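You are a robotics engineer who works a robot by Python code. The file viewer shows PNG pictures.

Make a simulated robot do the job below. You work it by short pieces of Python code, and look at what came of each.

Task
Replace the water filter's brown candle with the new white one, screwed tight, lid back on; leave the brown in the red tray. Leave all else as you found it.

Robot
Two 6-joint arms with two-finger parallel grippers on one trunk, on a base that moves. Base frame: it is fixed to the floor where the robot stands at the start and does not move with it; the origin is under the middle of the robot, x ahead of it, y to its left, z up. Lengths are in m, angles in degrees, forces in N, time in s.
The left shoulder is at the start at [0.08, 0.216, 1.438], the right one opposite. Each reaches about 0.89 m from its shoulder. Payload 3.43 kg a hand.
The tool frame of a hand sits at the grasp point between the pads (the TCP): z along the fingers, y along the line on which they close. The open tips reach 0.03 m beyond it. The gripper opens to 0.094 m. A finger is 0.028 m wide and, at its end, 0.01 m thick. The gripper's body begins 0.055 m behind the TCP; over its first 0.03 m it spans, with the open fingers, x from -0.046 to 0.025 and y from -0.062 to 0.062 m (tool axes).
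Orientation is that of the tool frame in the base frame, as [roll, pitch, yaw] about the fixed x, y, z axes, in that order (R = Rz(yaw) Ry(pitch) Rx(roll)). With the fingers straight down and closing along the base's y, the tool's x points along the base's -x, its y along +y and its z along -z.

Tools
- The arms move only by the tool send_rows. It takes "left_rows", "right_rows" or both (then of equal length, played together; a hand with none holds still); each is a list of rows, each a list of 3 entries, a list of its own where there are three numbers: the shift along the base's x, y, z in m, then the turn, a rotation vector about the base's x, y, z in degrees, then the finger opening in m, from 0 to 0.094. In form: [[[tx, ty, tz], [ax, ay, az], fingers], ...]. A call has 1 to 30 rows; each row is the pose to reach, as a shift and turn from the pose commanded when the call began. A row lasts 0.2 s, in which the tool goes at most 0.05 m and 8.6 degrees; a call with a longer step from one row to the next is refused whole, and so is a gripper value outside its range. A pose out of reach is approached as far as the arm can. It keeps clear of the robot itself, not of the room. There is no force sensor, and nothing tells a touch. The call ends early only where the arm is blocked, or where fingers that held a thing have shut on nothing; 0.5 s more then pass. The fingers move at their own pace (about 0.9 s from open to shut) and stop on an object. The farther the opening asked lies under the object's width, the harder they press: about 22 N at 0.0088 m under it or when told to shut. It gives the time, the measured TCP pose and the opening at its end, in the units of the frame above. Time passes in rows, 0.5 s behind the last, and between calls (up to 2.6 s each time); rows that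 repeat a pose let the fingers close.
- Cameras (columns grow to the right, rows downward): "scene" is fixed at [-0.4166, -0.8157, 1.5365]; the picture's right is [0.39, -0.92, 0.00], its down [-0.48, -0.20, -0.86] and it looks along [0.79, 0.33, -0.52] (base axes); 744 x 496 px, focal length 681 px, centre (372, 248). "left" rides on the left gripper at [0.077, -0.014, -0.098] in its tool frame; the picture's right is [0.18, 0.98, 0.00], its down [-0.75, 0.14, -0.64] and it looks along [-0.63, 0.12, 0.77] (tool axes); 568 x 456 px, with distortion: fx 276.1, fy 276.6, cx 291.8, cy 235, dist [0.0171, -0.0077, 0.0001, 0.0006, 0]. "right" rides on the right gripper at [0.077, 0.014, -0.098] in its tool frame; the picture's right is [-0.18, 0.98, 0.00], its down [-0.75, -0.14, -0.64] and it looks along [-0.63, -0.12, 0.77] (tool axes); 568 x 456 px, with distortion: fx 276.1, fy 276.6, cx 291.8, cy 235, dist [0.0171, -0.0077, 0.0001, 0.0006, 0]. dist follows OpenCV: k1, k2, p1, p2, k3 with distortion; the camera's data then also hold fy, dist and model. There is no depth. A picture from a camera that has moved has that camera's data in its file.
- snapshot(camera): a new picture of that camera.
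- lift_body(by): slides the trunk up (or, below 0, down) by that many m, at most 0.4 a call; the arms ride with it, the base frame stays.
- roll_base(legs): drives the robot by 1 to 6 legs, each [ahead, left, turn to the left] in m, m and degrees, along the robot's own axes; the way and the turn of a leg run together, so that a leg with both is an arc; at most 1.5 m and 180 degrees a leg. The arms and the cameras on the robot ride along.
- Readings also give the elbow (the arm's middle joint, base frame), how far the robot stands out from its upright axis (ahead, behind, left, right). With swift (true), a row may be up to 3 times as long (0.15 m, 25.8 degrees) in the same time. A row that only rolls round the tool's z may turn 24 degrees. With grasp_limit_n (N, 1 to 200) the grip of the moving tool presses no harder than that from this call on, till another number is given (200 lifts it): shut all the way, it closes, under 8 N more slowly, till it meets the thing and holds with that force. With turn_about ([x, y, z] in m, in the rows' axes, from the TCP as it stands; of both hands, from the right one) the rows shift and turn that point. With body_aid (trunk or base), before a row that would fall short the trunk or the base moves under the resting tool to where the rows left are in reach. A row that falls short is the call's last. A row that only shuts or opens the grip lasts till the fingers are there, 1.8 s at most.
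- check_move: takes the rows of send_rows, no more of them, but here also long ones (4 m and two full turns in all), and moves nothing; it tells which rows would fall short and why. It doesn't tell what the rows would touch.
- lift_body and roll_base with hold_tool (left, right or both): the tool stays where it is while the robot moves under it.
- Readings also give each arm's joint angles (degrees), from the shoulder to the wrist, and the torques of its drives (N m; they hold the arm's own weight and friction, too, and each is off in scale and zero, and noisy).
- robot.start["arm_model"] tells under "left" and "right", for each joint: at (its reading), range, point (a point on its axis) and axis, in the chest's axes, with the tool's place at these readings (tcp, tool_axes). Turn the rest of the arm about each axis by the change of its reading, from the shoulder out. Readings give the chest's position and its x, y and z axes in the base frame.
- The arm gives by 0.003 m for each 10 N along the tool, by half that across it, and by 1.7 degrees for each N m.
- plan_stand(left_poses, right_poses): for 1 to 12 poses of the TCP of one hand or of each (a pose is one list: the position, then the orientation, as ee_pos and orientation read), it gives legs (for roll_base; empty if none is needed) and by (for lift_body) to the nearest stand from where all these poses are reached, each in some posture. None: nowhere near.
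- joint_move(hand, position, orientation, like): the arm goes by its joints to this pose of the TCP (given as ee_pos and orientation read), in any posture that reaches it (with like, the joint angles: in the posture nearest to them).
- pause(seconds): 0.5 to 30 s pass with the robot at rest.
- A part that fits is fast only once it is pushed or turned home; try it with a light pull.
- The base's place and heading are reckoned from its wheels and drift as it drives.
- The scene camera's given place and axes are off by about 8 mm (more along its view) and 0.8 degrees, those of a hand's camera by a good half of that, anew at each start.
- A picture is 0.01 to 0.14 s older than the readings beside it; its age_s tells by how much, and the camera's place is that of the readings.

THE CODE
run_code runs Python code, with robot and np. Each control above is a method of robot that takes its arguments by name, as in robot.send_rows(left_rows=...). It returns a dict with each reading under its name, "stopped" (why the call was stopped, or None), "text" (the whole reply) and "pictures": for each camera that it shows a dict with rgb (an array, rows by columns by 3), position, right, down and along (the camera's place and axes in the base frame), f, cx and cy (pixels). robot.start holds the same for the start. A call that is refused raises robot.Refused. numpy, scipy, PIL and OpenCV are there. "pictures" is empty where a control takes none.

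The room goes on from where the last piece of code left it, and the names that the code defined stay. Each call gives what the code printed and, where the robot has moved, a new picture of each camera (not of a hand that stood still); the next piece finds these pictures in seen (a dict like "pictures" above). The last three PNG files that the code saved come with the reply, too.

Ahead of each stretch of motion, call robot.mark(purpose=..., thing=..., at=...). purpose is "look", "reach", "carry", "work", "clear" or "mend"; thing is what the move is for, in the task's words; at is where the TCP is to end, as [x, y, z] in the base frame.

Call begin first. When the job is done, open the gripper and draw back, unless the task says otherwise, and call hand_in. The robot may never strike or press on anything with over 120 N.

Request:
begin()

```text
The code runs in /workdir/runs/start0.
time_s: 0.0
left_ee_pos: [0.5207, -0.0096, 1.0154]
left_orientation: [-180.0, -0.1, 180.0]
left_opening: 0.0939
left_joint angles: [-27.0, 25.6, 0.0, 88.3, 0.0, -114.0, 27.0]
left_joint torques: [0.94, 14.76, 0.09, 6.04, 0.15, -0.2, 0.09]
left_elbow: [0.2485, 0.129, 1.1262]
right_ee_pos: [0.3064, -0.4258, 0.934]
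right_orientation: [180.0, 0.0, 180.0]
right_opening: 0.0937
right_joint angles: [42.8, -6.5, 0.0, 115.1, 0.0, -108.6, -42.8]
right_joint torques: [0.03, 6.24, 0.08, 5.95, 0.03, -0.12, -0.05]
right_elbow: [0.0757, -0.213, 1.0737]
trunk travel left (down, up): [-0.769, 0.071]
robot x, y, heading: [0.0016, 0.0031, 0.0]
stands out: [0.574, 0.333, 0.31, 0.487]
chest position: [0.0008, -0.0004, 1.4373]
chest axes: [[1.0, 0.0, -0.0002], [0.0, 1.0, 0.0001], [0.0002, -0.0001, 1.0]]
at 0 s; pictures: scene, right, left
```

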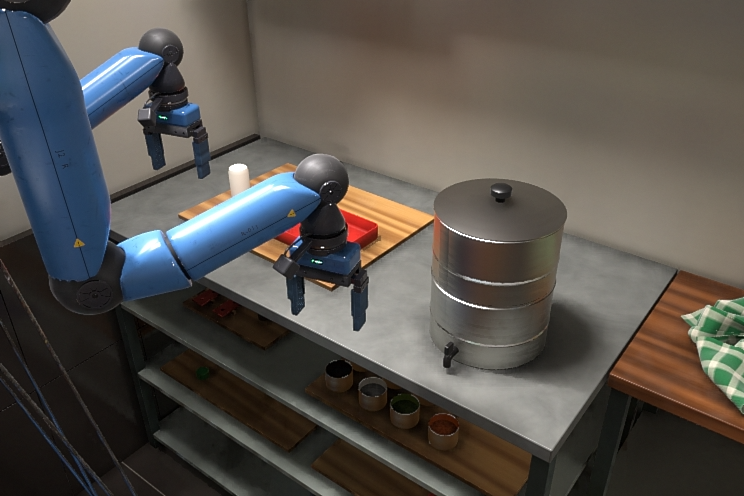

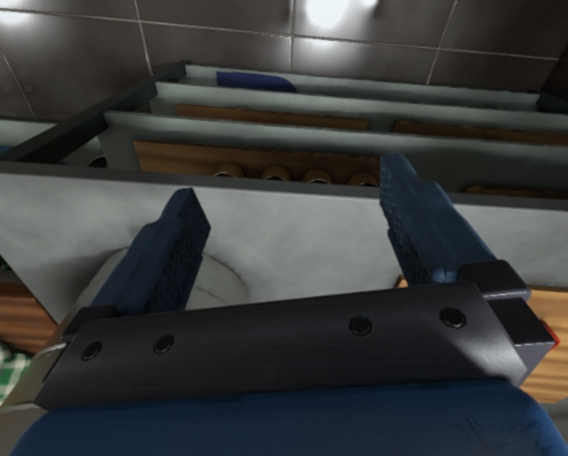

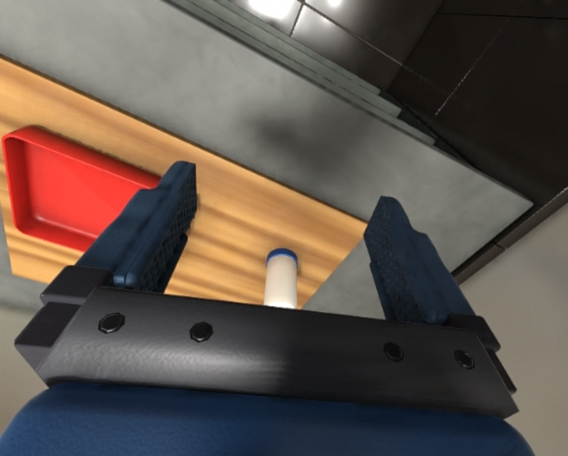

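```python
import numpy as np, cv2, json
from PIL import Image
s=robot.start
print(s.keys())
print(s['arm_model'])
for k,p in s['pictures'].items():
    print(k,{a:b for a,b in p.items() if a!='rgb'})
def zoom(p,box,sc,name):
    im=Image.fromarray(p['rgb']).crop(box)
    im=im.resize((int(im.width*sc),int(im.height*sc)),Image.BICUBIC); im.save(name)
zoom(s['pictures']['scene'],(400,150,620,390),4,'a.png')
zoom(s['pictures']['scene'],(160,130,450,320),4,'b.png')
```

```text
dict_keys(['stopped', 'text', 'time_s', 'left_ee_pos', 'left_orientation', 'left_opening', 'left_joint angles', 'left_joint torques', 'left_elbow', 'right_ee_pos', 'right_orientation', 'right_opening', 'right_joint angles', 'right_joint torques', 'right_elbow', 'trunk travel left (down, up)', 'robot x, y, heading', 'stands out', 'chest position', 'chest axes', 'pictures', 'arm_model'])
{'left': {'at': [-26.99, 25.62, 0.0, 88.35, 0.0, -113.97, 26.98], 'range': [[-107.0, 107.0], [-66.0, 124.0], [0.0, 0.0], [2.0, 147.0], [-164.0, 164.0], [-115.0, 115.0], [-172.0, 172.0]], 'point': [[0.0797, 0.2158, 0.1021], [0.0797, 0.2157, 0.0002], [0.1216, 0.1944, -0.0978], [0.2492, 0.1295, -0.3106], [0.3453, 0.0805, -0.3031], [0.5212, -0.009, -0.2153], [0.5212, -0.009, -0.2853]], 'axis': [[-0.0002, 0.0001, 1.0], [-0.4538, -0.8911, 0.0], [0.0, 0.0, 0.0], [-0.4538, -0.8911, 0.0], [-0.8142, 0.4146, -0.4064], [-0.4538, -0.8911, -0.0001], [-0.0002, 0.0001, 1.0]], 'slides': [False, False, False, False, False, False, False], 'tcp': [0.5212, -0.009, -0.4203], 'tool_axes': [[-1.0, 0.0, -0.0002], [0.0, 1.0, -0.0001], [0.0002, -0.0001, -1.0]]}, 'right': {'at': [42.78, -6.52, 0.0, 115.12, 0.01, -108.58, -42.75], 'range': [[-107.0, 107.0], [-66.0, 124.0], [0.0, 0.0], [2.0, 147.0], [-164.0, 164.0], [-115.0, 115.0], [-172.0, 172.0]],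 'point': [[0.0797, -0.2155, 0.1021], [0.0797, -0.2155, 0.0002], [0.0707, -0.2071, -0.1078], [0.0766, -0.2126, -0.3641], [0.1559, -0.286, -0.3667], [0.3062, -0.425, -0.2978], [0.3062, -0.425, -0.3678]], 'axis': [[0.0002, -0.0001, -1.0], [-0.6791, -0.734, -0.0001], [0.0, 0.0, 0.0], [-0.6791, -0.734, -0.0001], [0.6956, -0.6436, 0.3192], [-0.6791, -0.7341, -0.0003], [0.0006, -0.0001, -1.0]], 'slides': [False, False, False, False, False, False, False], 'tcp': [0.3063, -0.425, -0.5028], 'tool_axes': [[-1.0, 0.0003, -0.0006], [0.0003, 1.0, -0.0001], [0.0006, -0.0001, -1.0]]}}
scene {'position': array([-0.4166, -0.8157,  1.5365]), 'right': array([ 0.3875, -0.9219,  0.    ]), 'down': array([-0.4758, -0.2   , -0.8565]), 'along': array([ 0.7896,  0.3319, -0.5161]), 'f': 681.4, 'cx': 372.0, 'cy': 248.0, 'age_s': 0.039}
right {'position': array([ 0.2291, -0.4107,  1.0319]), 'right': array([ 1.840e-01,  9.829e-01, -7.000e-04]), 'down': array([ 0.7532, -0.1405,  0.6425]), 'along': array([ 0.6315, -0.1188, -0.7662]), 'f': 276.1, 'cx': 291.8, 'cy': 235.0, 'fy': 276.6, 'dist': array([ 0.0171, -0.0077,  0.0001,  0.0006,  0.    ]), 'model': 'radial', 'age_s': 0.027}
left {'position': array([ 0.4448, -0.0239,  1.1153]), 'right': array([-0.1834,  0.983 ,  0.0012]), 'down': array([0.7541, 0.1399, 0.6417]), 'along': array([ 0.6306,  0.1187, -0.767 ]), 'f': 276.1, 'cx': 291.8, 'cy': 235.0, 'fy': 276.6, 'dist': array([ 0.0171, -0.0077,  0.0001,  0.0006,  0.    ]), 'model': 'radial', 'age_s': 0.051}
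at 0 s; pictures: a.png, b.png
```

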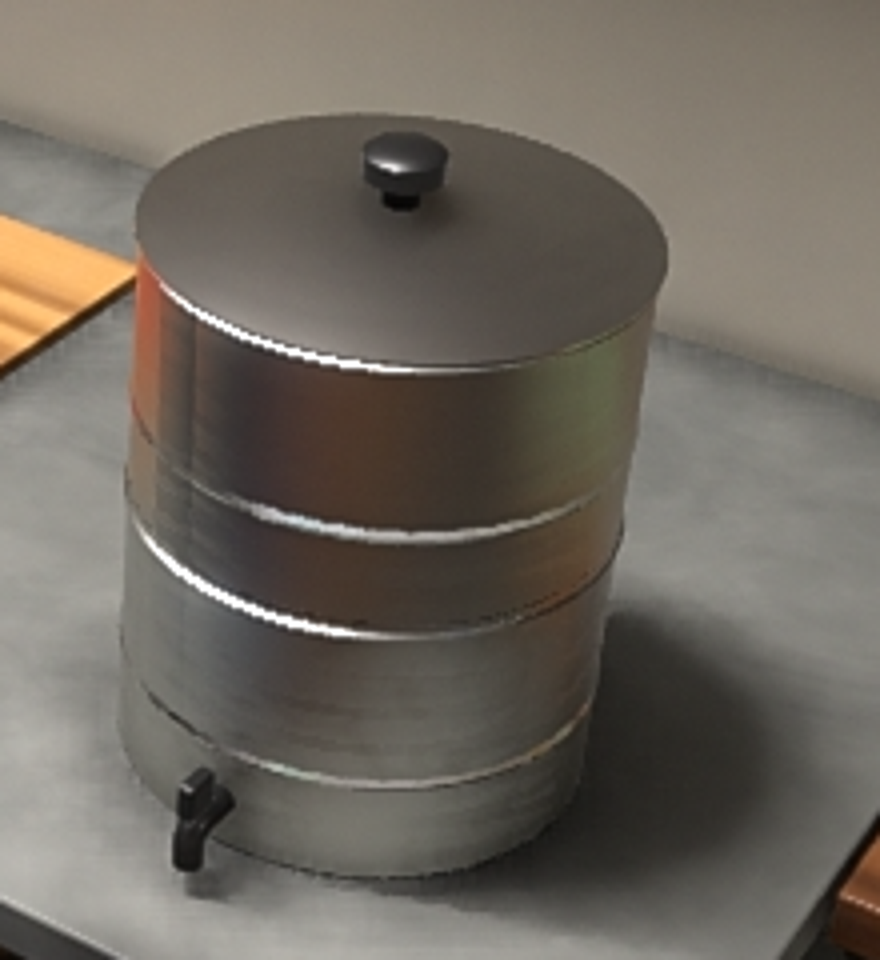

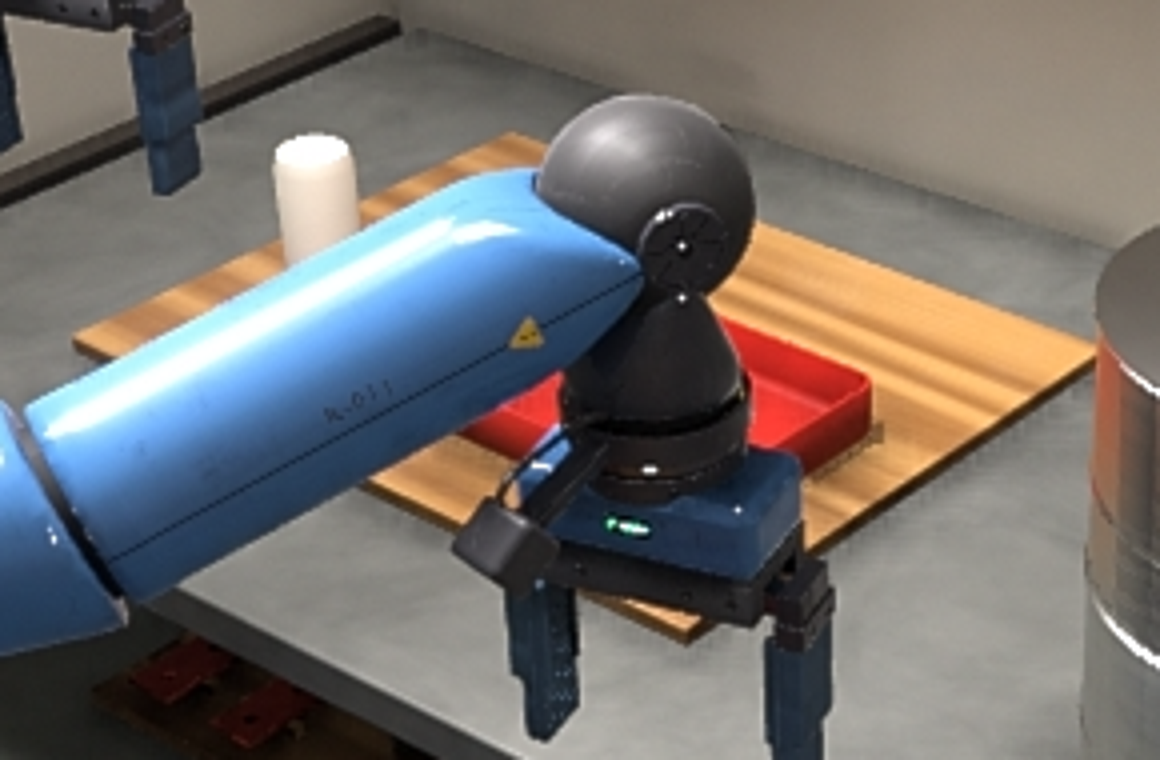

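```python
from scipy.spatial.transform import Rotation as Rot
def ray(p,u,v):
    if 'dist' in p:
        K=np.array([[p['f'],0,p['cx']],[0,p['fy'],p['cy']],[0,0,1]])
        x,y=cv2.undistortPoints(np.array([[[u,v]]],float),K,np.array(p['dist']))[0,0]
    else:
        x,y=(u-p['cx'])/p['f'],(v-p['cy'])/p['f']
    d=np.array(p['along'])+x*np.array(p['right'])+y*np.array(p['down'])
    return np.array(p['position']),d/np.linalg.norm(d)
def atz(p,u,v,z):
    o,d=ray(p,u,v); return o+d*(z-o[2])/d[2]
def proj(p,P):
    P=np.atleast_2d(P)-np.array(p['position'])
    x=P@np.array(p['right']);y=P@np.array(p['down']);z=P@np.array(p['along'])
    x=x/z;y=y/z
    if 'dist' in p:
        k1,k2,p1,p2,k3=p['dist'];r2=x*x+y*y;g=1+k1*r2+k2*r2*r2+k3*r2**3
        x,y=x*g+2*p1*x*y+p2*(r2+2*x*x),y*g+p1*(r2+2*y*y)+2*p2*x*y
        return np.c_[p['f']*x+p['cx'],p['fy']*y+p['cy']]
    return np.c_[p['f']*x+p['cx'],p['f']*y+p['cy']]
def tri(*rs):
    A=np.zeros((3,3));b=np.zeros(3)
    for o,d in rs:
        M=np.eye(3)-np.outer(d,d);A+=M;b+=M@o
    P=np.linalg.solve(A,b)
    return P,[float(np.linalg.norm(np.cross(P-o,d))) for o,d in rs]
np.set_printoptions(precision=4,suppress=True)
S0,L0,R0=[s['pictures'][k] for k in('scene','left','right')]
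zoom(L0,(0,0,568,456),2.5,'a.png'); zoom(R0,(0,0,568,456),2.5,'b.png'); zoom(S0,(0,0,744,496),2,'c.png')
```

```text
at 0 s; pictures: a.png, b.png, c.png
```

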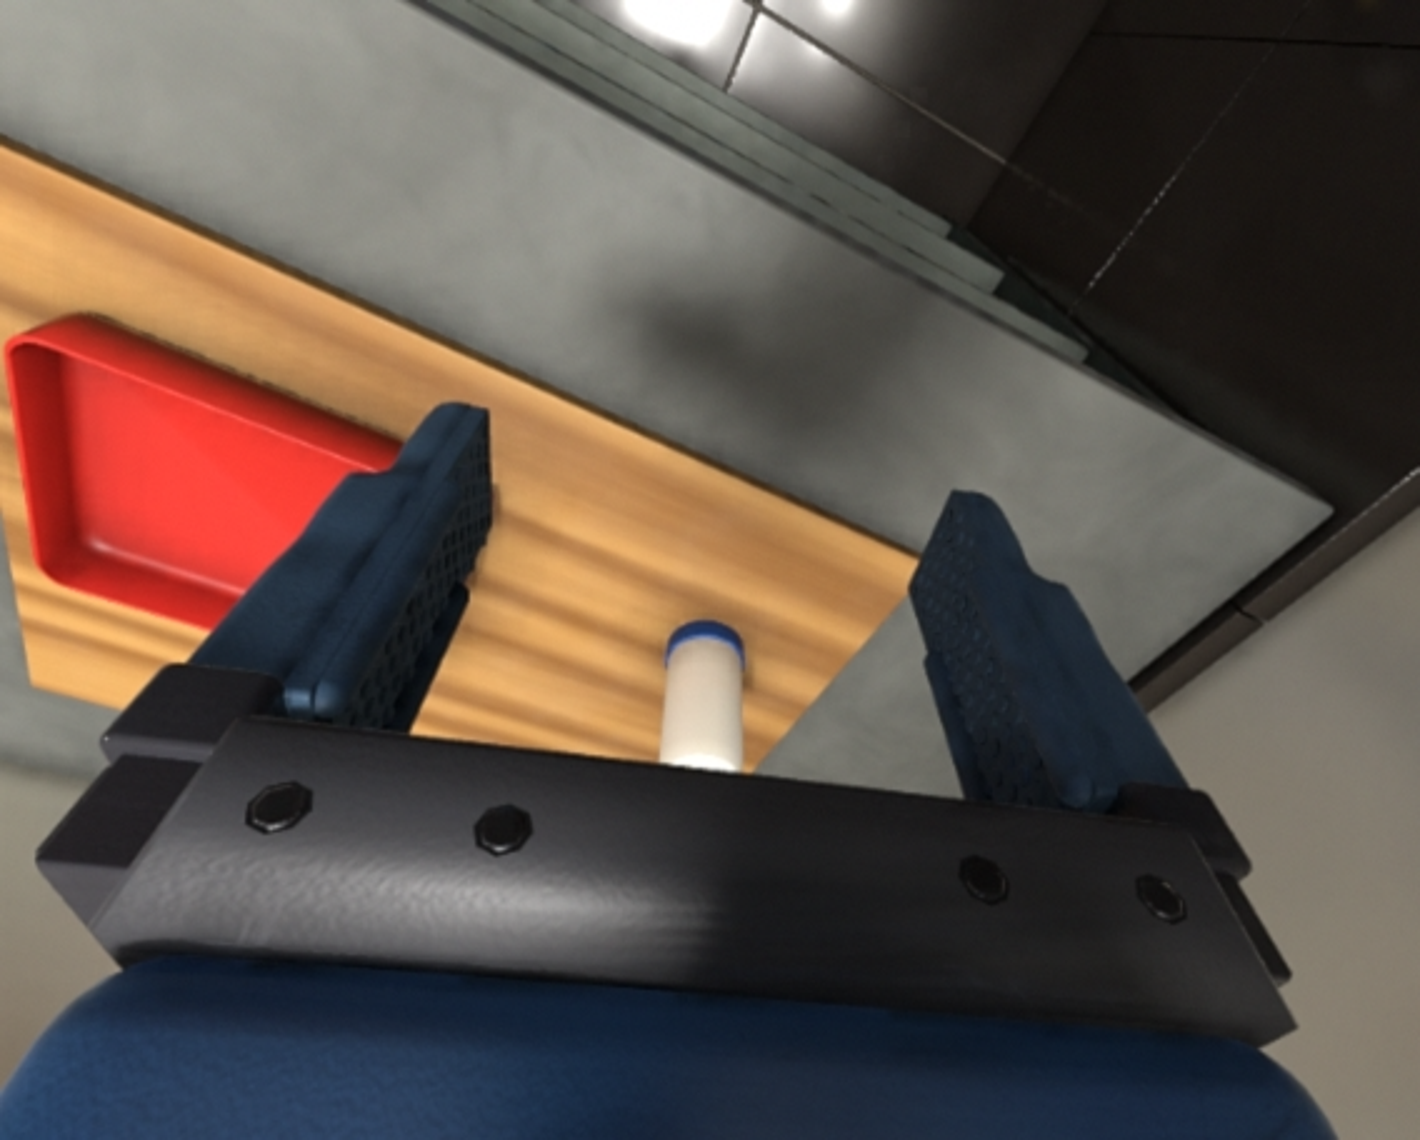

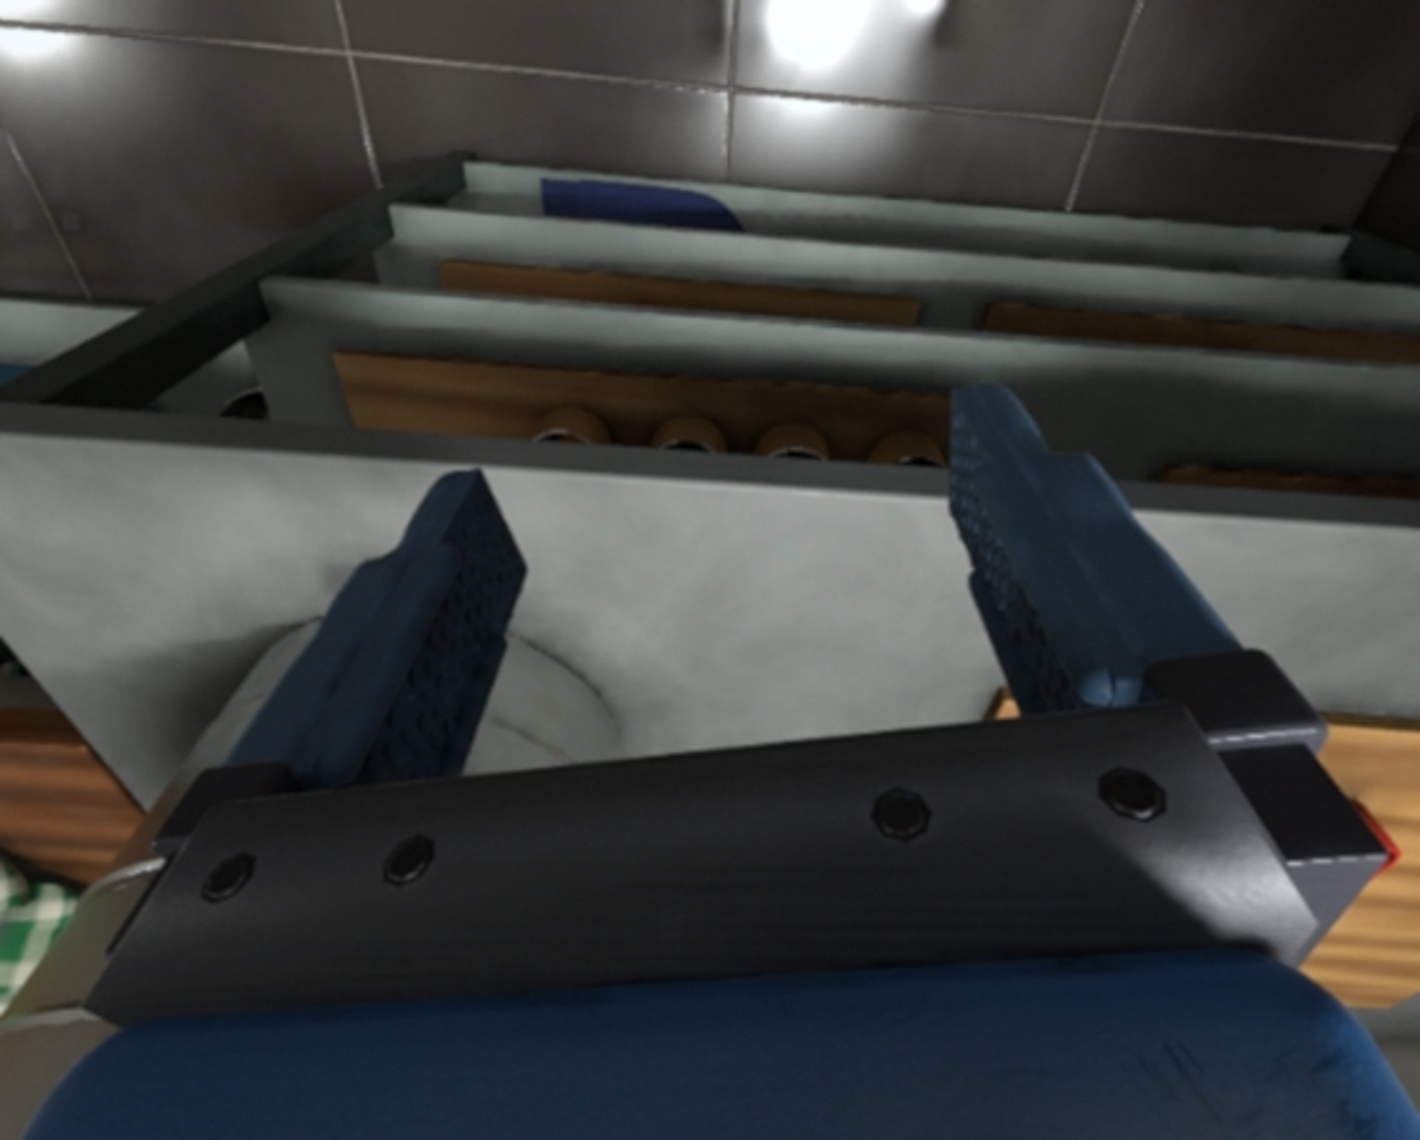

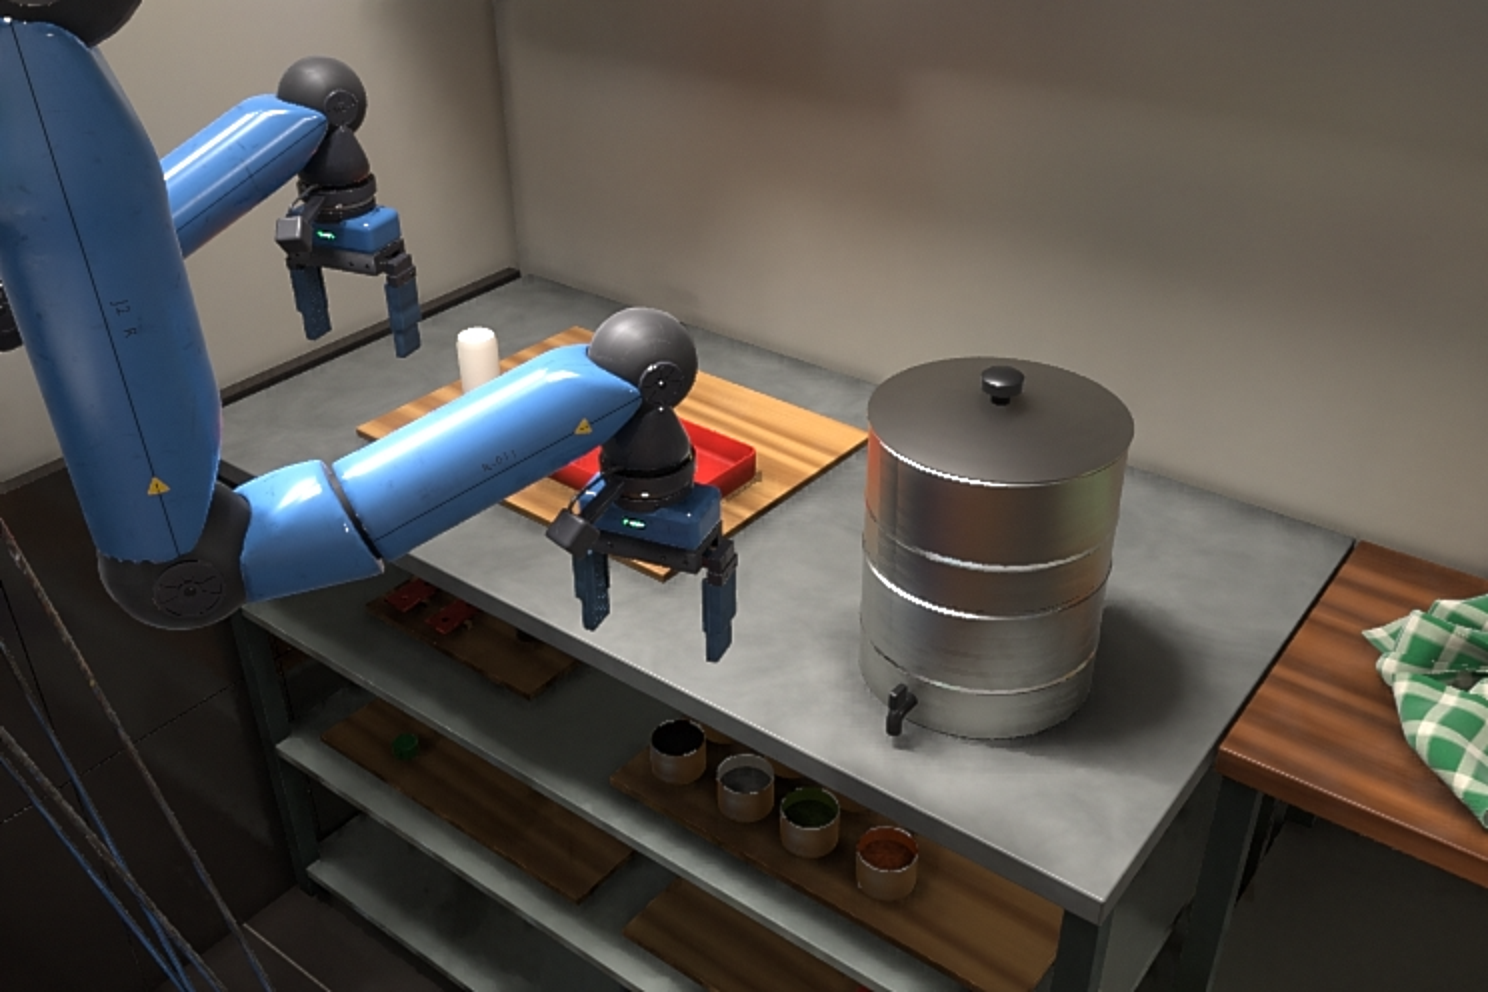

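```python
print('board far right',tri(ray(S0,435.5,217.5),ray(L0,32/2.5,684/2.5)))
print('board near right',tri(ray(S0,332,287.5),ray(R0,1003/2.5,698/2.5)))
print('board near left',tri(ray(S0,178.3,214.5),ray(L0,935/2.5,565/2.5)))
print('tray far right top',tri(ray(S0,377.5,224),ray(L0,42/2.5,572/2.5)))
for z in (0.74,0.76,0.78,0.8):
    print(z,'table edge scene',atz(S0,551,450,z),atz(S0,215,279,z),'R',atz(R0,0,433/2.5,z),atz(R0,567,527/2.5,z),'L',atz(L0,1333/2.5,510/2.5,z),atz(L0,410/2.5,0,z))
print(proj(S0,[[0.3064,-0.4258-0.052,0.904],[0.3064,-0.4258+0.052,0.904],[0.5207,-0.0096-0.052,0.9854],[0.5207,-0.0096+0.052,0.9854]])*2)
```

```text
board far right (array([ 0.8803, -0.424 ,  0.7993]), [0.004949166665413276, 0.004949166665413353])
board near right (array([ 0.5679, -0.3125,  0.7711]), [0.009643020272037643, 0.009643020272037468])
board near left (array([0.6774, 0.1362, 0.7933]), [0.009193356280576985, 0.009193356280577087])
tray far right top (array([ 0.74  , -0.339 ,  0.8342]), [0.006996693629147532, 0.006996693629147699])
0.74 table edge scene [ 0.3596 -0.7842  0.74  ] [ 0.5573 -0.0477  0.74  ] R [ 0.3164 -0.7704  0.74  ] [ 0.4944 -0.1047  0.74  ] L [0.6188 0.4037 0.74  ] [ 0.4676 -0.1532  0.74  ]
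0.76 table edge scene [ 0.3401 -0.785   0.76  ] [ 0.5328 -0.067   0.76  ] R [ 0.3104 -0.7457  0.76  ] [ 0.4762 -0.1257  0.76  ] L [0.6095 0.381  0.76  ] [ 0.4664 -0.1464  0.76  ]
0.78 table edge scene [ 0.3206 -0.7858  0.78  ] [ 0.5084 -0.0863  0.78  ] R [ 0.3044 -0.7211  0.78  ] [ 0.458  -0.1466  0.78  ] L [0.6002 0.3582 0.78  ] [ 0.4652 -0.1395  0.78  ]
0.8 table edge scene [ 0.3011 -0.7866  0.8   ] [ 0.4839 -0.1055  0.8   ] R [ 0.2984 -0.6964  0.8   ] [ 0.4399 -0.1676  0.8   ] L [0.5909 0.3354 0.8   ] [ 0.464  -0.1326  0.8   ]
[[701.6801 671.7096]
 [577.9218 638.7479]
 [389.0809 362.6169]
 [298.6438 344.4837]]
at 0 s; pictures: none, as the robot has not moved
```

```python
from PIL import ImageDraw
def zoomp(p,box,sc,name,pts=None,curves=None,gamma=1.0,grid=0):
    a=p['rgb']
    if gamma!=1: a=(255*(a/255.)**gamma).astype(np.uint8)
    im=Image.fromarray(a).crop(box)
    im=im.resize((int(im.width*sc),int(im.height*sc)),Image.BICUBIC)
    d=ImageDraw.Draw(im)
    T=lambda q:((q[0]-box[0])*sc,(q[1]-box[1])*sc)
    if grid:
        for x in range((box[0]//grid+1)*grid,box[2],grid):
            X=T((x,0))[0]; d.line([X,0,X,8],fill='yellow'); d.text((X+2,8),str(x),fill='yellow')
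        for y in range((box[1]//grid+1)*grid,box[3],grid):
            Y=T((0,y))[1]; d.line([0,Y,8,Y],fill='yellow'); d.text((10,Y-4),str(y),fill='yellow')
    if pts is not None:
        for q in proj(p,pts):
            x,y=T(q); d.line([x-5,y,x+5,y],fill='lime'); d.line([x,y-5,x,y+5],fill='lime')
    for c in (curves or []):
        for q in proj(p,c):
            x,y=T(q); d.ellipse([x-1,y-1,x+1,y+1],fill='cyan')
    im.save(name)
def tips(r,h):
    P=np.array(r[h+'_ee_pos']);R=Rot.from_euler('xyz',r[h+'_orientation'],degrees=True).as_matrix();o=r[h+'_opening']/2
    return np.array([P+R@np.array([x,sg*(o+t),0.03]) for sg in(-1,1) for x in(-.014,.014) for t in (0,0.01)])
zoomp(S0,(265,145,385,345),6,'a.png',np.vstack([tips(s,'right'),[[0.3064,-0.4258,0.934+0.205]]]),gamma=0.7,grid=10)
zoomp(S0,(120,20,240,190),7,'b.png',np.vstack([tips(s,'left'),[[0.5207,-0.0096,1.0154+0.205]]]),gamma=0.7,grid=10)
```

```text
at 0 s; pictures: a.png, b.png
```

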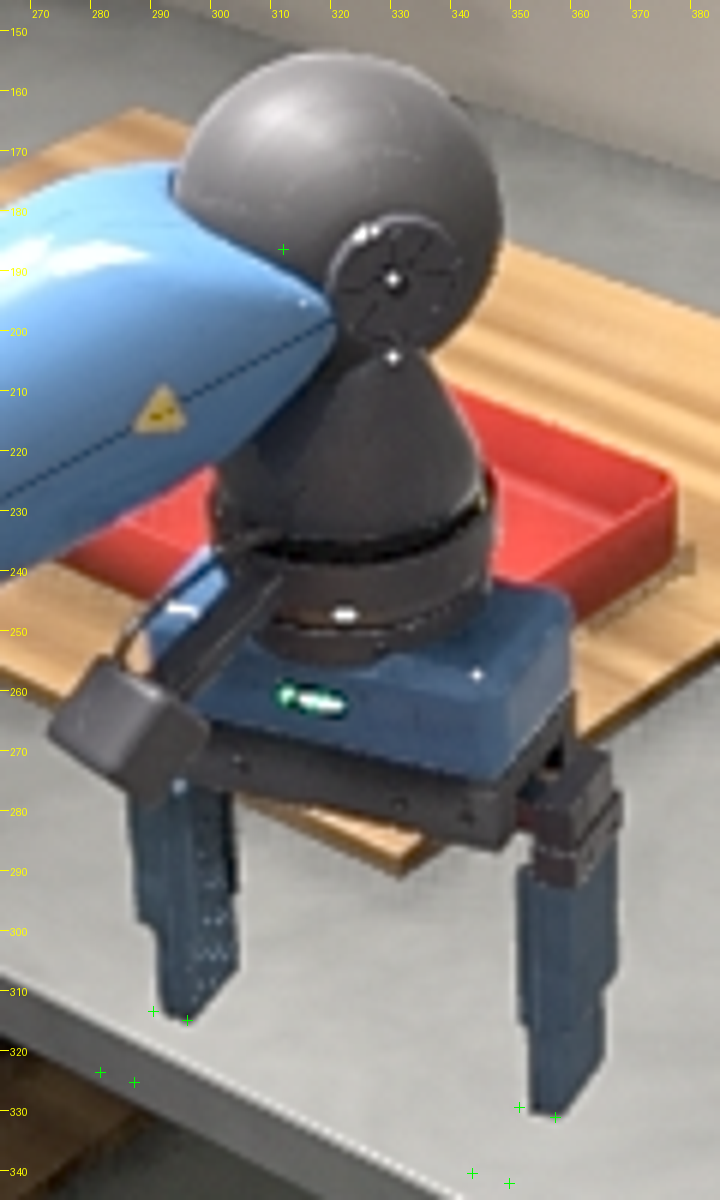

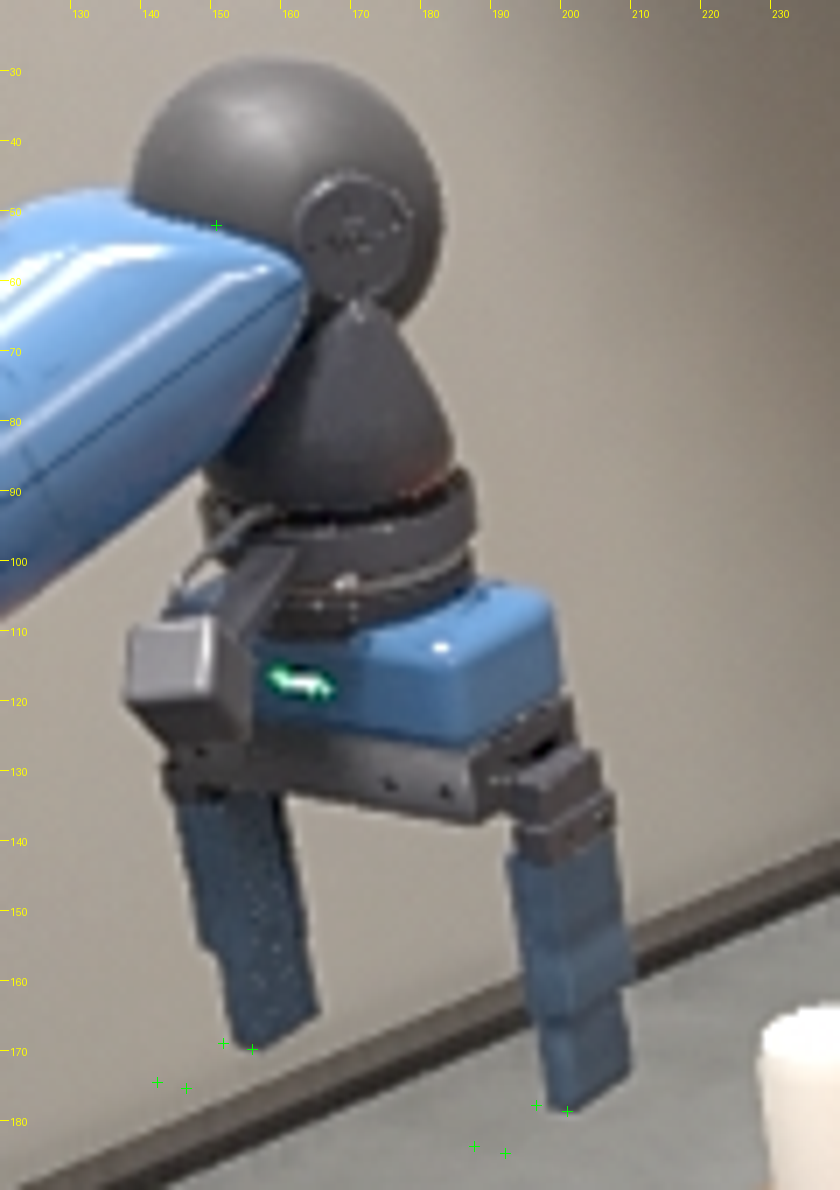

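```python
from scipy.optimize import least_squares
def corr(p,c):
    B=np.c_[p['right'],p['down'],p['along']]
    U,_,Vt=np.linalg.svd(B);B=U@Vt
    B2=B@Rot.from_rotvec(np.radians(c[3:6])).as_matrix()
    q=dict(p);q['position']=np.array(p['position'])+B@c[:3];q['right'],q['down'],q['along']=B2.T
    return q
def tipc(r,h,sg,x,t,L):
    P=np.array(r[h+'_ee_pos']);R=Rot.from_euler('xyz',r[h+'_orientation'],degrees=True).as_matrix();o=r[h+'_opening']/2
    return P+R@np.array([x,sg*(o+t),L])
def res(v):
    cs,cl,cr=v[:6],v[6:12],v[12:18];L,w,zt,zb,ang,d0=v[18:24]
    S,Lc,Rc=corr(S0,cs),corr(L0,cl),corr(R0,cr)
    r=list(cs/np.array([.006,.006,.012,.6,.6,.6]))+list(cl/np.array([.003,.003,.005,.35,.35,.35]))+list(cr/np.array([.003,.003,.005,.35,.35,.35]))
    r+=[(L-0.028)/0.004,(w-0.013)/0.002,(zb-zt-0.008)/0.004]
    def ob(c,P,uv,sd=0.7): r.extend((proj(c,P)[0]-uv)/sd)
    ob(S,[0.3064,-0.4258,1.139],(321.2,181));ob(S,[0.5210,-0.0096,1.2204],(161,50))
    ob(S,tipc(s,'right',1,w,0,L),(297,315));ob(S,tipc(s,'right',1,-w,0,L),(304.8,306.2));ob(S,tipc(s,'right',-1,w,0,L),(353,330.3))
    ob(S,tipc(s,'left',1,w,0,L),(157,170));ob(S,tipc(s,'left',1,-w,0,L),(165.7,164.7));ob(S,tipc(s,'left',-1,w,0,L),(198,178.3))
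    ob(Lc,tipc(s,'left',-1,w,0,L),(488/2.5,408/2.5),2);ob(Lc,tipc(s,'left',1,w,0,L),(953/2.5,490/2.5),2);ob(Lc,tipc(s,'left',1,-w,0,L),(910/2.5,588/2.5),2)
    ob(Rc,tipc(s,'right',-1,w,0,L),(480/2.5,468/2.5),2);ob(Rc,tipc(s,'right',-1,-w,0,L),(527/2.5,570/2.5),2);ob(Rc,tipc(s,'right',1,w,0,L),(951/2.5,390/2.5),2)
    for (c1,u1,c2,u2,sd) in [(S,(435.5,217),Lc,(32/2.5,684/2.5),.004),(S,(331.8,288),Rc,(1003/2.5,698/2.5),.003),(S,(178.3,214.5),Lc,(935/2.5,565/2.5),.004)]:
        r.extend((atz(c1,*u1,zb)-atz(c2,*u2,zb))[:2]/sd)
    n=np.array([np.cos(ang),np.sin(ang),0])
    for c,u in [(S,(551,450)),(S,(265,307.5)),(S,(342,344)),(Rc,(0,433/2.5)),(Rc,(567,527/2.5)),(Lc,(1333/2.5,510/2.5)),(Lc,(410/2.5,0))]:
        r.append((atz(c,*u,zt)@n-d0)/0.002)
    return np.array(r)
v0=np.r_[np.zeros(18),0.03,0.014,0.78,0.79,-0.24,0.5]
f=least_squares(res,v0);v=f.x;print(v[:6],v[6:12],v[12:18],v[18:],f.cost);print(f.fun)
CAL={'scene':v[:6],'left':v[6:12],'right':v[12:18]}
S=corr(S0,CAL['scene']);Lc=corr(L0,CAL['left']);Rc=corr(R0,CAL['right']);zt=v[20];zb=v[21]
def circfit(P):
    g=least_squares(lambda c:np.hypot(P[:,0]-c[0],P[:,1]-c[1])-c[2],[P[:,0].mean(),P[:,1].mean(),0.1]);return g.x,np.abs(g.fun).max()
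base=[(400+x/4,150+y/4) for x,y in[(125,760),(160,808),(250,856),(320,873),(400,878),(480,864),(540,833),(578,790)]]
lid=[(400+x/4,150+y/4) for x,y in[(135,220),(160,168),(230,130),(350,113),(480,126),(580,162),(645,210),(669,260),(640,320),(560,358),(440,373),(320,358),(220,323),(160,277)]]
print('base',circfit(np.array([atz(S,*u,zt) for u in base])))
print('base R',np.array([atz(Rc,x/2.5,y/2.5,zt) for x,y in[(515,635),(570,670),(610,712),(320,617),(280,635)]]))
for z in(1.02,1.04,1.06,1.08): print(z,circfit(np.array([atz(S,*u,z) for u in lid])))
for z in(1.06,1.08,1.1,1.12): print('knob',atz(S,400+406/4,150+153/4,z))
print('table',[atz(S,*u,zt) for u in[(551,450),(677,270),(261,137)]],atz(Lc,1333/2.5,510/2.5,zt))
print('board',[atz(S,*u,zb) for u in[(435.5,217),(331.8,288),(178.3,214.5),(288,163)]])
print('candle',[atz(Lc,x/2.5,y/2.5,zb) for x,y in[(706,620),(668,648),(744,652)]])
```

```text
[-0.0019  0.0061 -0.0154 -0.22   -0.5613  0.3718] [ 0.0017 -0.0036  0.0006  0.3239  0.2366 -0.2229] [ 0.0014  0.0011  0.0017 -0.1942  0.1444 -0.1122] [ 0.0258  0.0132  0.7849  0.7944 -0.258   0.4798] 8.942352600380437
[-0.3211  1.0215 -1.2804 -0.3667 -0.9355  0.6196  0.5582 -1.2075  0.1223
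  0.9253  0.676  -0.637   0.4783  0.3712  0.3428 -0.5548  0.4126 -0.3205
 -0.5501  0.0859  0.3706 -0.2462 -0.1315 -0.3141  0.4694  0.4511  0.7357
  0.7935 -0.1242 -0.2214 -0.5375  0.0527  0.0741 -0.0842  0.1506 -0.5849
 -0.6322  0.0551  0.2983  0.2203 -0.0913 -0.1936 -0.3452  0.0256  0.1019
  0.1452 -0.3419 -0.0949 -0.1786  0.2508  0.3779 -0.1228  0.4619 -0.1651
 -0.584   0.6031 -1.4273  1.1617 -0.5975 -0.3756  0.4533  0.1823]
base (array([ 0.5243, -0.6246,  0.104 ]), np.float64(0.0011605365191754285))
base R [[ 0.4469 -0.5574  0.7849]
 [ 0.4759 -0.5388  0.7849]
 [ 0.512  -0.5282  0.7849]
 [ 0.4184 -0.645   0.7849]
 [ 0.4258 -0.671   0.7849]]
1.02 (array([ 0.5436, -0.6221,  0.1084]), np.float64(0.0030987977241036385))
1.04 (array([ 0.506 , -0.6297,  0.1042]), np.float64(0.002979425040189304))
1.06 (array([ 0.4684, -0.6373,  0.1   ]), np.float64(0.0028600523578712067))
1.08 (array([ 0.4308, -0.645 ,  0.0959]), np.float64(0.0027406796747523887))
knob [ 0.5343 -0.6244  1.06  ]
knob [ 0.494  -0.6326  1.08  ]
knob [ 0.4536 -0.6408  1.1   ]
knob [ 0.4133 -0.6489  1.12  ]
table [array([ 0.2915, -0.7807,  0.7849]), array([ 0.858 , -0.9267,  0.7849]), array([1.1591, 0.2198, 0.7849])] [0.5896 0.3502 0.7849]
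board [array([ 0.8706, -0.4129,  0.7944]), array([ 0.5266, -0.3189,  0.7944]), array([0.6607, 0.1395, 0.7944]), array([1.0078, 0.0448, 0.7944])]
candle [array([0.7288, 0.0182, 0.7944]), array([ 0.7574, -0.0018,  0.7944]), array([0.7518, 0.0471, 0.7944])]
at 0 s; pictures: none, as the robot has not moved
```

```python
def ring(c,r,z,n=60):
    a=np.linspace(0,2*np.pi,n,endpoint=False);return np.c_[c[0]+r*np.cos(a),c[1]+r*np.sin(a),np.full(n,z)]
F=np.array([0.524,-0.6262])
zoomp(S,(425,165,575,255),9,'a.png',curves=[ring(F,.1065,1.0305,90),ring(F,.0165,1.064,24),ring(F,.0165,1.055,24),ring(F,.0075,1.044,12)],gamma=0.7)
nrm=np.array([np.cos(-.258),np.sin(-.258),0])
for u in(300,350,400,450,500,567): print(u,atz(Rc,u,0,0),atz(Rc,u,0,0.25))
print('legs',[(atz(Rc,x/2.5,y/2.5,0),atz(Rc,x/2.5,y/2.5,0)@nrm) for x,y in[(470,152),(1325,226)]])
print('tray',[atz(Lc,x/2.5,y/2.5,zb) for x,y in[(85,313),(400,442)]],[atz(Lc,x/2.5,y/2.5,zb+.03) for x,y in[(8,340),(42,575),(210,630),(370,472)]],atz(S,377.5,224,zb+.03),atz(S,274,237,zb+.03))
import inspect
for n in('send_rows','check_move','plan_stand','roll_base','lift_body','joint_move','mark','snapshot'):
    try: print(n,inspect.signature(getattr(robot,n)))
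    except Exception as e: print(n,e)
```

```text
300 [ 0.2364 -0.3874  0.    ] [ 0.2351 -0.3928  0.25  ]
350 [ 0.2622 -0.2482  0.    ] [ 0.2547 -0.2873  0.25  ]
400 [ 0.2881 -0.1091  0.    ] [ 0.2744 -0.182   0.25  ]
450 [0.314  0.0298 0.    ] [ 0.294  -0.0767  0.25  ]
500 [0.3396 0.1688 0.    ] [0.3134 0.0286 0.25  ]
567 [0.373  0.3562 0.    ] [0.3386 0.1705 0.25  ]
legs [(array([ 0.3165, -0.7611,  0.    ]), np.float64(0.5002643088379669)), (array([0.607 , 0.3361, 0.    ]), np.float64(0.5011349407182959))]
tray [array([ 0.5984, -0.2853,  0.7944]), array([ 0.6378, -0.1547,  0.7944])] [array([ 0.6016, -0.2962,  0.8244]), array([ 0.7356, -0.3355,  0.8244]), array([ 0.7617, -0.26  ,  0.8244]), array([ 0.6383, -0.1579,  0.8244])] [ 0.7421 -0.3242  0.8244] [ 0.6104 -0.1458  0.8244]
send_rows (**given)
check_move (**given)
plan_stand (**given)
roll_base (**given)
lift_body (**given)
joint_move (**given)
mark (**given)
snapshot (**given)
at 0 s; pictures: a.png
```

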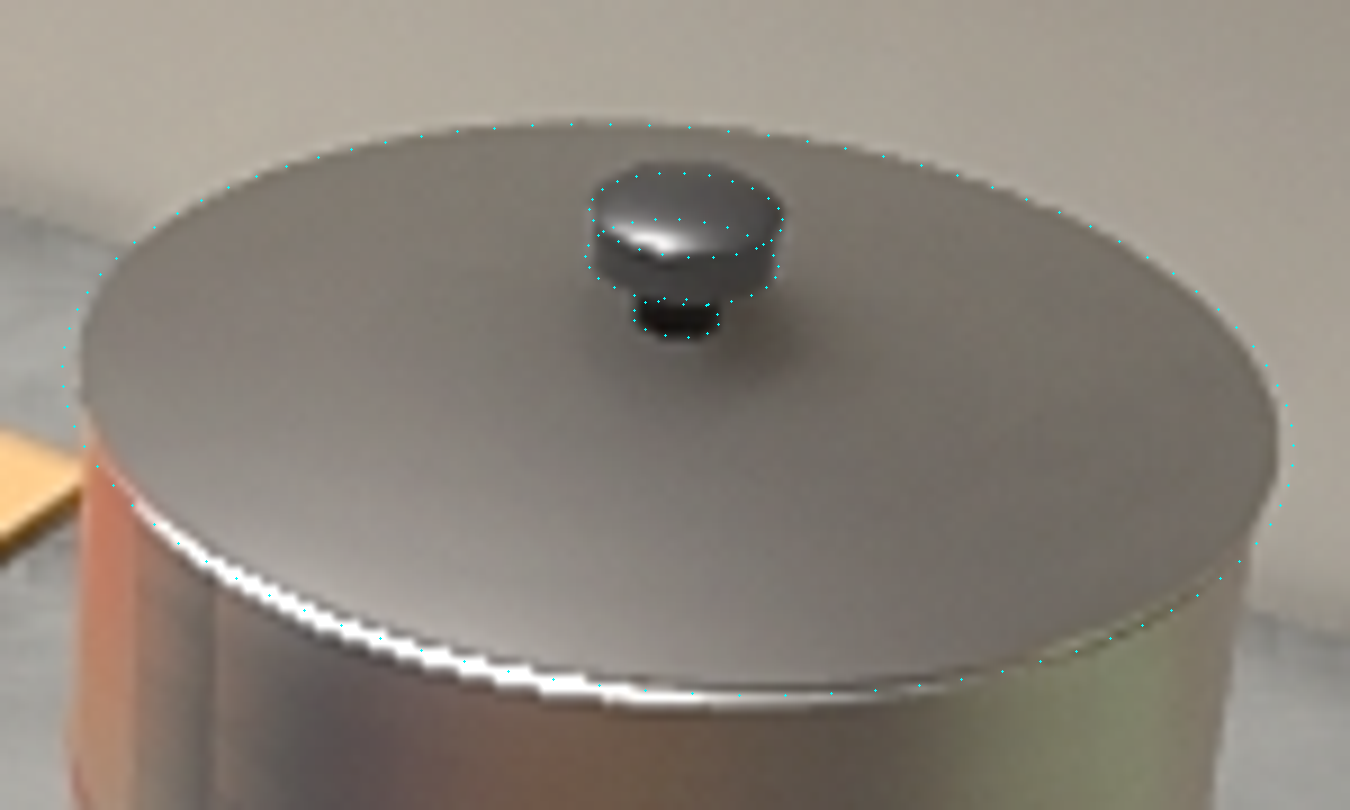

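```python
def show(r):
    for k in('stopped','time_s','left_ee_pos','left_orientation','left_opening','left_joint angles','left_joint torques','right_ee_pos','right_orientation','right_opening','right_joint angles','right_joint torques','trunk travel left (down, up)','robot x, y, heading','chest position'):
        print(k,r.get(k))
robot.mark(purpose='reach',thing="water filter's lid",at=[0.524,-0.626,1.077])
r=robot.lift_body(by=0.07,hold_tool='left');print(r['text'])
r=robot.roll_base(legs=[[0.0737,-0.3093,-26.8]],hold_tool='both');print(r['text'])
```

```text
time_s: 1.8
left_ee_pos: [0.5207, -0.0091, 1.0152]
left_orientation: [-180.0, -0.2, 180.0]
left_opening: 0.0939
left_joint angles: [-26.9, 23.3, 0.0, 79.3, 0.0, -102.6, 26.9]
left_joint torques: [0.86, 14.6, 0.04, 6.54, 0.15, -0.28, 0.1]
left_elbow: [0.2384, 0.1337, 1.19]
right_ee_pos: [0.3064, -0.4247, 1.004]
right_orientation: [180.0, 0.0, 180.0]
right_opening: 0.0937
right_joint angles: [42.8, -6.5, 0.0, 115.2, 0.0, -108.7, -42.8]
right_joint torques: [-0.08, 6.92, 0.0, 6.13, 0.01, -0.23, -0.05]
right_elbow: [0.0759, -0.2159, 1.1447]
trunk travel left (down, up): [-0.839, 0.001]
robot x, y, heading: [0.0016, 0.0031, 0.0]
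stands out: [0.573, 0.333, 0.309, 0.487]
chest position: [0.0007, -0.0011, 1.506]
chest axes: [[1.0, 0.0, -0.0003], [0.0, 1.0, 0.0001], [0.0003, -0.0001, 1.0]]
time_s: 8.8
left_ee_pos: [0.5182, -0.0001, 1.0168]
left_orientation: [-179.8, 0.0, -179.7]
left_opening: 0.0939
left_joint angles: [49.9, 5.5, 0.0, 104.2, 0.1, -109.8, -23.1]
left_joint torques: [0.75, 8.48, 0.05, 6.26, 0.13, -0.19, 0.12]
left_elbow: [0.2319, -0.1266, 1.1491]
right_ee_pos: [0.3061, -0.4186, 1.0035]
right_orientation: [-180.0, -0.1, -179.7]
right_opening: 0.0937
right_joint angles: [-46.4, 0.5, 0.0, 107.7, 0.0, -108.4, 19.7]
right_joint torques: [0.17, 8.34, 0.3, 6.27, 0.06, -0.07, -0.06]
right_elbow: [0.015, -0.5246, 1.146]
trunk travel left (down, up): [-0.838, 0.002]
robot x, y, heading: [-0.0008, -0.3141, -26.3]
stands out: [0.38, 0.397, 0.57, 0.329]
chest position: [-0.0016, -0.3103, 1.5069]
chest axes: [[0.8958, -0.4444, 0.0003], [0.4444, 0.8958, 0.0001], [-0.0003, 0.0, 1.0]]
at 9 s; pictures: scene, right, left
```

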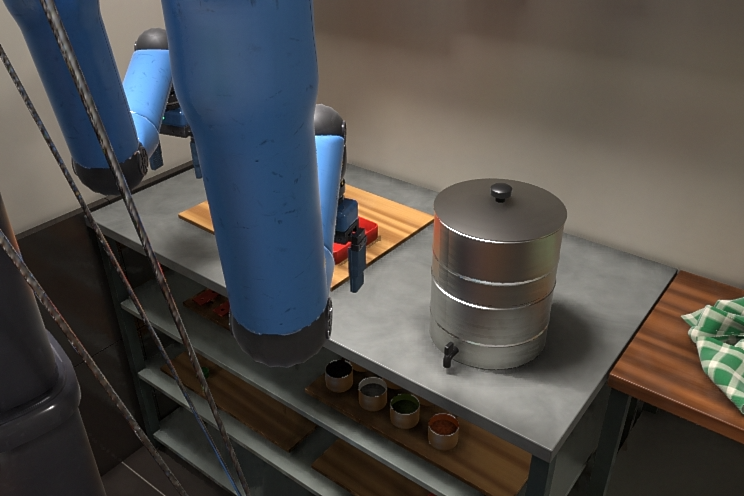

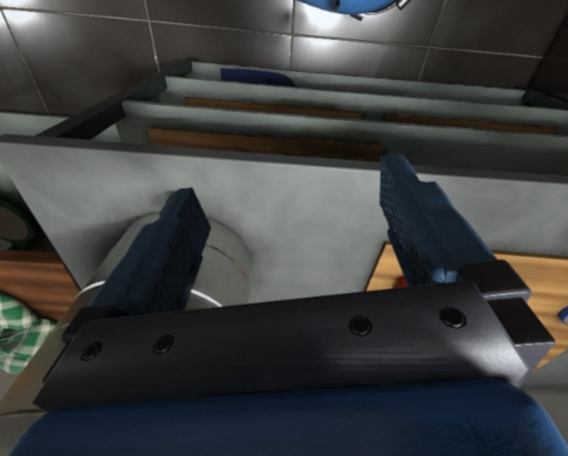

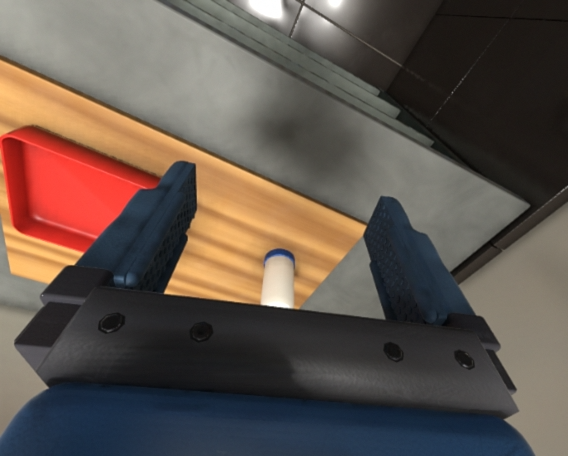

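```python
from scipy.interpolate import CubicSpline, PchipInterpolator
PICS=[dict(r=s,p=s['pictures']),dict(r=r,p=dict(seen))]
last=r
def Rof(r,h): return Rot.from_euler('xyz',r[h+'_orientation'],degrees=True)
RD=Rot.from_euler('xyz',[180,0,180],degrees=True)
def Rdown(yaw): return Rot.from_euler('z',yaw,degrees=True)*RD
def yawof(r,h): return np.degrees((Rof(r,h)*RD.inv()).as_rotvec())
CMD={h:dict(p=np.array(r[h+'_ee_pos']),R=Rof(r,h),o=0.094) for h in('left','right')}
def mkrows(h,P,Rs,O):
    c=CMD[h]
    return [[(np.array(p)-c['p']).tolist(),np.degrees((R*c['R'].inv()).as_rotvec()).tolist(),float(np.clip(o,0,0.094))] for p,R,o in zip(P,Rs,O)]
def ease(n):
    t=np.arange(1,n+1)/n; return 0.5*t+0.5*(3*t*t-2*t**3)
def path(h,way,R1=None,o1=None,step=0.035,dang=6.5,n=None,dyaw=None):
    c=CMD[h];W=np.vstack([c['p']]+[np.array(w,float) for w in way])
    d=np.r_[0,np.cumsum(np.linalg.norm(np.diff(W,axis=0),axis=1)+1e-9)]
    sp=PchipInterpolator(d,W)
    if dyaw is not None: rv=np.array([0,0,np.radians(dyaw)])
    else: rv=((R1 if R1 is not None else c['R'])*c['R'].inv()).as_rotvec()
    if n is None: n=int(max(2,np.ceil(d[-1]/step),np.ceil(np.degrees(np.linalg.norm(rv))/dang)))
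    t=ease(n);o1=c['o'] if o1 is None else o1
    return sp(t*d[-1]),[Rot.from_rotvec(rv*x)*c['R'] for x in t],[o1]*n
def send(left=None,right=None,check=False,quiet=False,**kw):
    global last
    a={}
    if left is not None: a['left_rows']=mkrows('left',*left)
    if right is not None: a['right_rows']=mkrows('right',*right)
    if check:
        q=robot.check_move(**a);print(q['text']);return q
    q=robot.send_rows(**a,**kw);last=q
    for h,x in(('left',left),('right',right)):
        if x is not None:
            CMD[h]=dict(p=np.array(x[0][-1]),R=x[1][-1],o=x[2][-1])
            if not quiet: print(h,'t',q['time_s'],'cmd',CMD[h]['p'],'meas',q[h+'_ee_pos'],q[h+'_orientation'],'open',q[h+'_opening'],'\n  q',q[h+'_joint angles'],'tau',q[h+'_joint torques'])
    if q['stopped']: print('STOPPED',q['text'])
    if q['pictures']: PICS.append(dict(r=q,p=q['pictures']))
    return q
pa=path('right',[[0.44,-0.465,1.065],[0.505,-0.53,1.105],[0.524,-0.62,1.118]],Rdown(0),0.065)
send(right=pa,check=True)
```

```text
every row is in reach
at 9 s; pictures: scene
```

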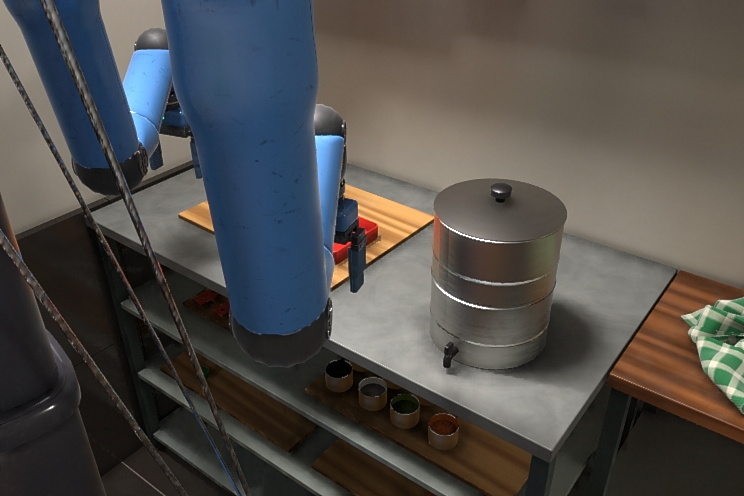

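```python
robot.mark(purpose='reach',thing="water filter's lid",at=[0.524,-0.62,1.077])
q=send(right=pa);print(q['chest position'],q['pictures'].keys())
```

```text
right t 11.3 cmd [ 0.524 -0.62   1.118] meas [0.5241, -0.6206, 1.119] [-180.0, -0.2, -179.7] open 0.0651 
  q [-18.0, 37.0, 0.0, 75.0, 0.0, -112.2, -8.6] tau [-0.17, 18.85, 0.17, 6.14, -0.07, -0.05, -0.02]
[-0.0002, -0.3108, 1.5076] dict_keys([])
at 11 s; pictures: scene, right
```

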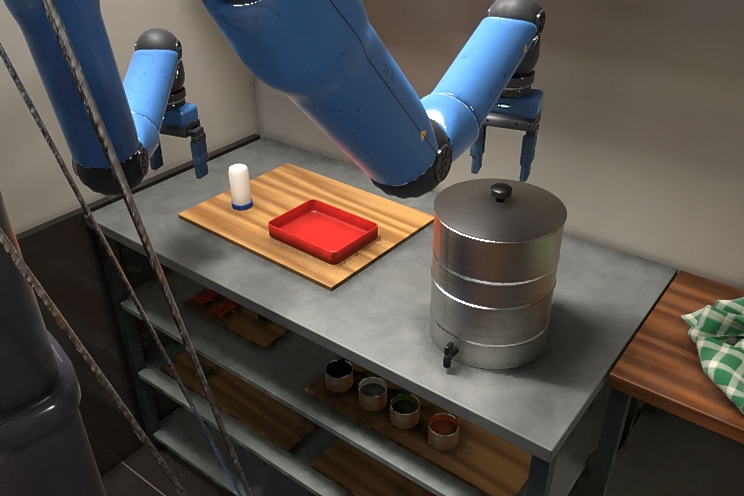

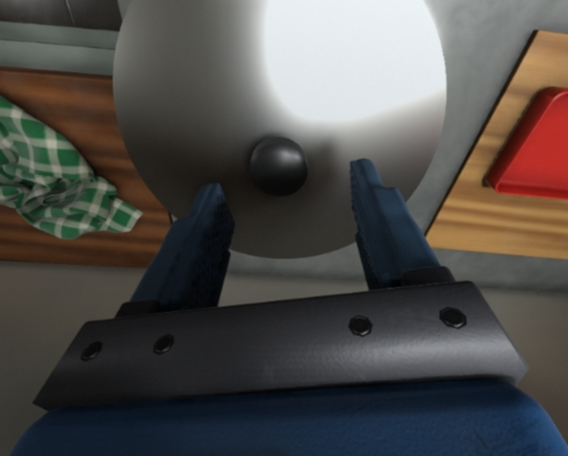

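```python
P2=dict(r=q,p=dict(seen));PICS.append(P2)
R2=corr(P2['p']['right'],CAL['right']);S2=corr(P2['p']['scene'],CAL['scene'])
F2=np.array([0.524,-0.620])
tp=np.array([tipc(q,'right',sg,x,0,0.0258) for sg in(-1,1) for x in(-.0132,.0132)])
zoomp(R2,(100,0,460,280),4,'a.png',tp,curves=[ring(F2,.104,1.031,120),ring(F2,.016,1.064,24),ring(F2,.016,1.055,24)],gamma=0.6,grid=20)
zoomp(S2,(450,110,560,220),9,'b.png',tp,gamma=0.7,grid=10)
zoomp(S2,(170,150,400,300),6,'c.png',grid=10)
```

```text
at 11 s; pictures: a.png, b.png, c.png
```

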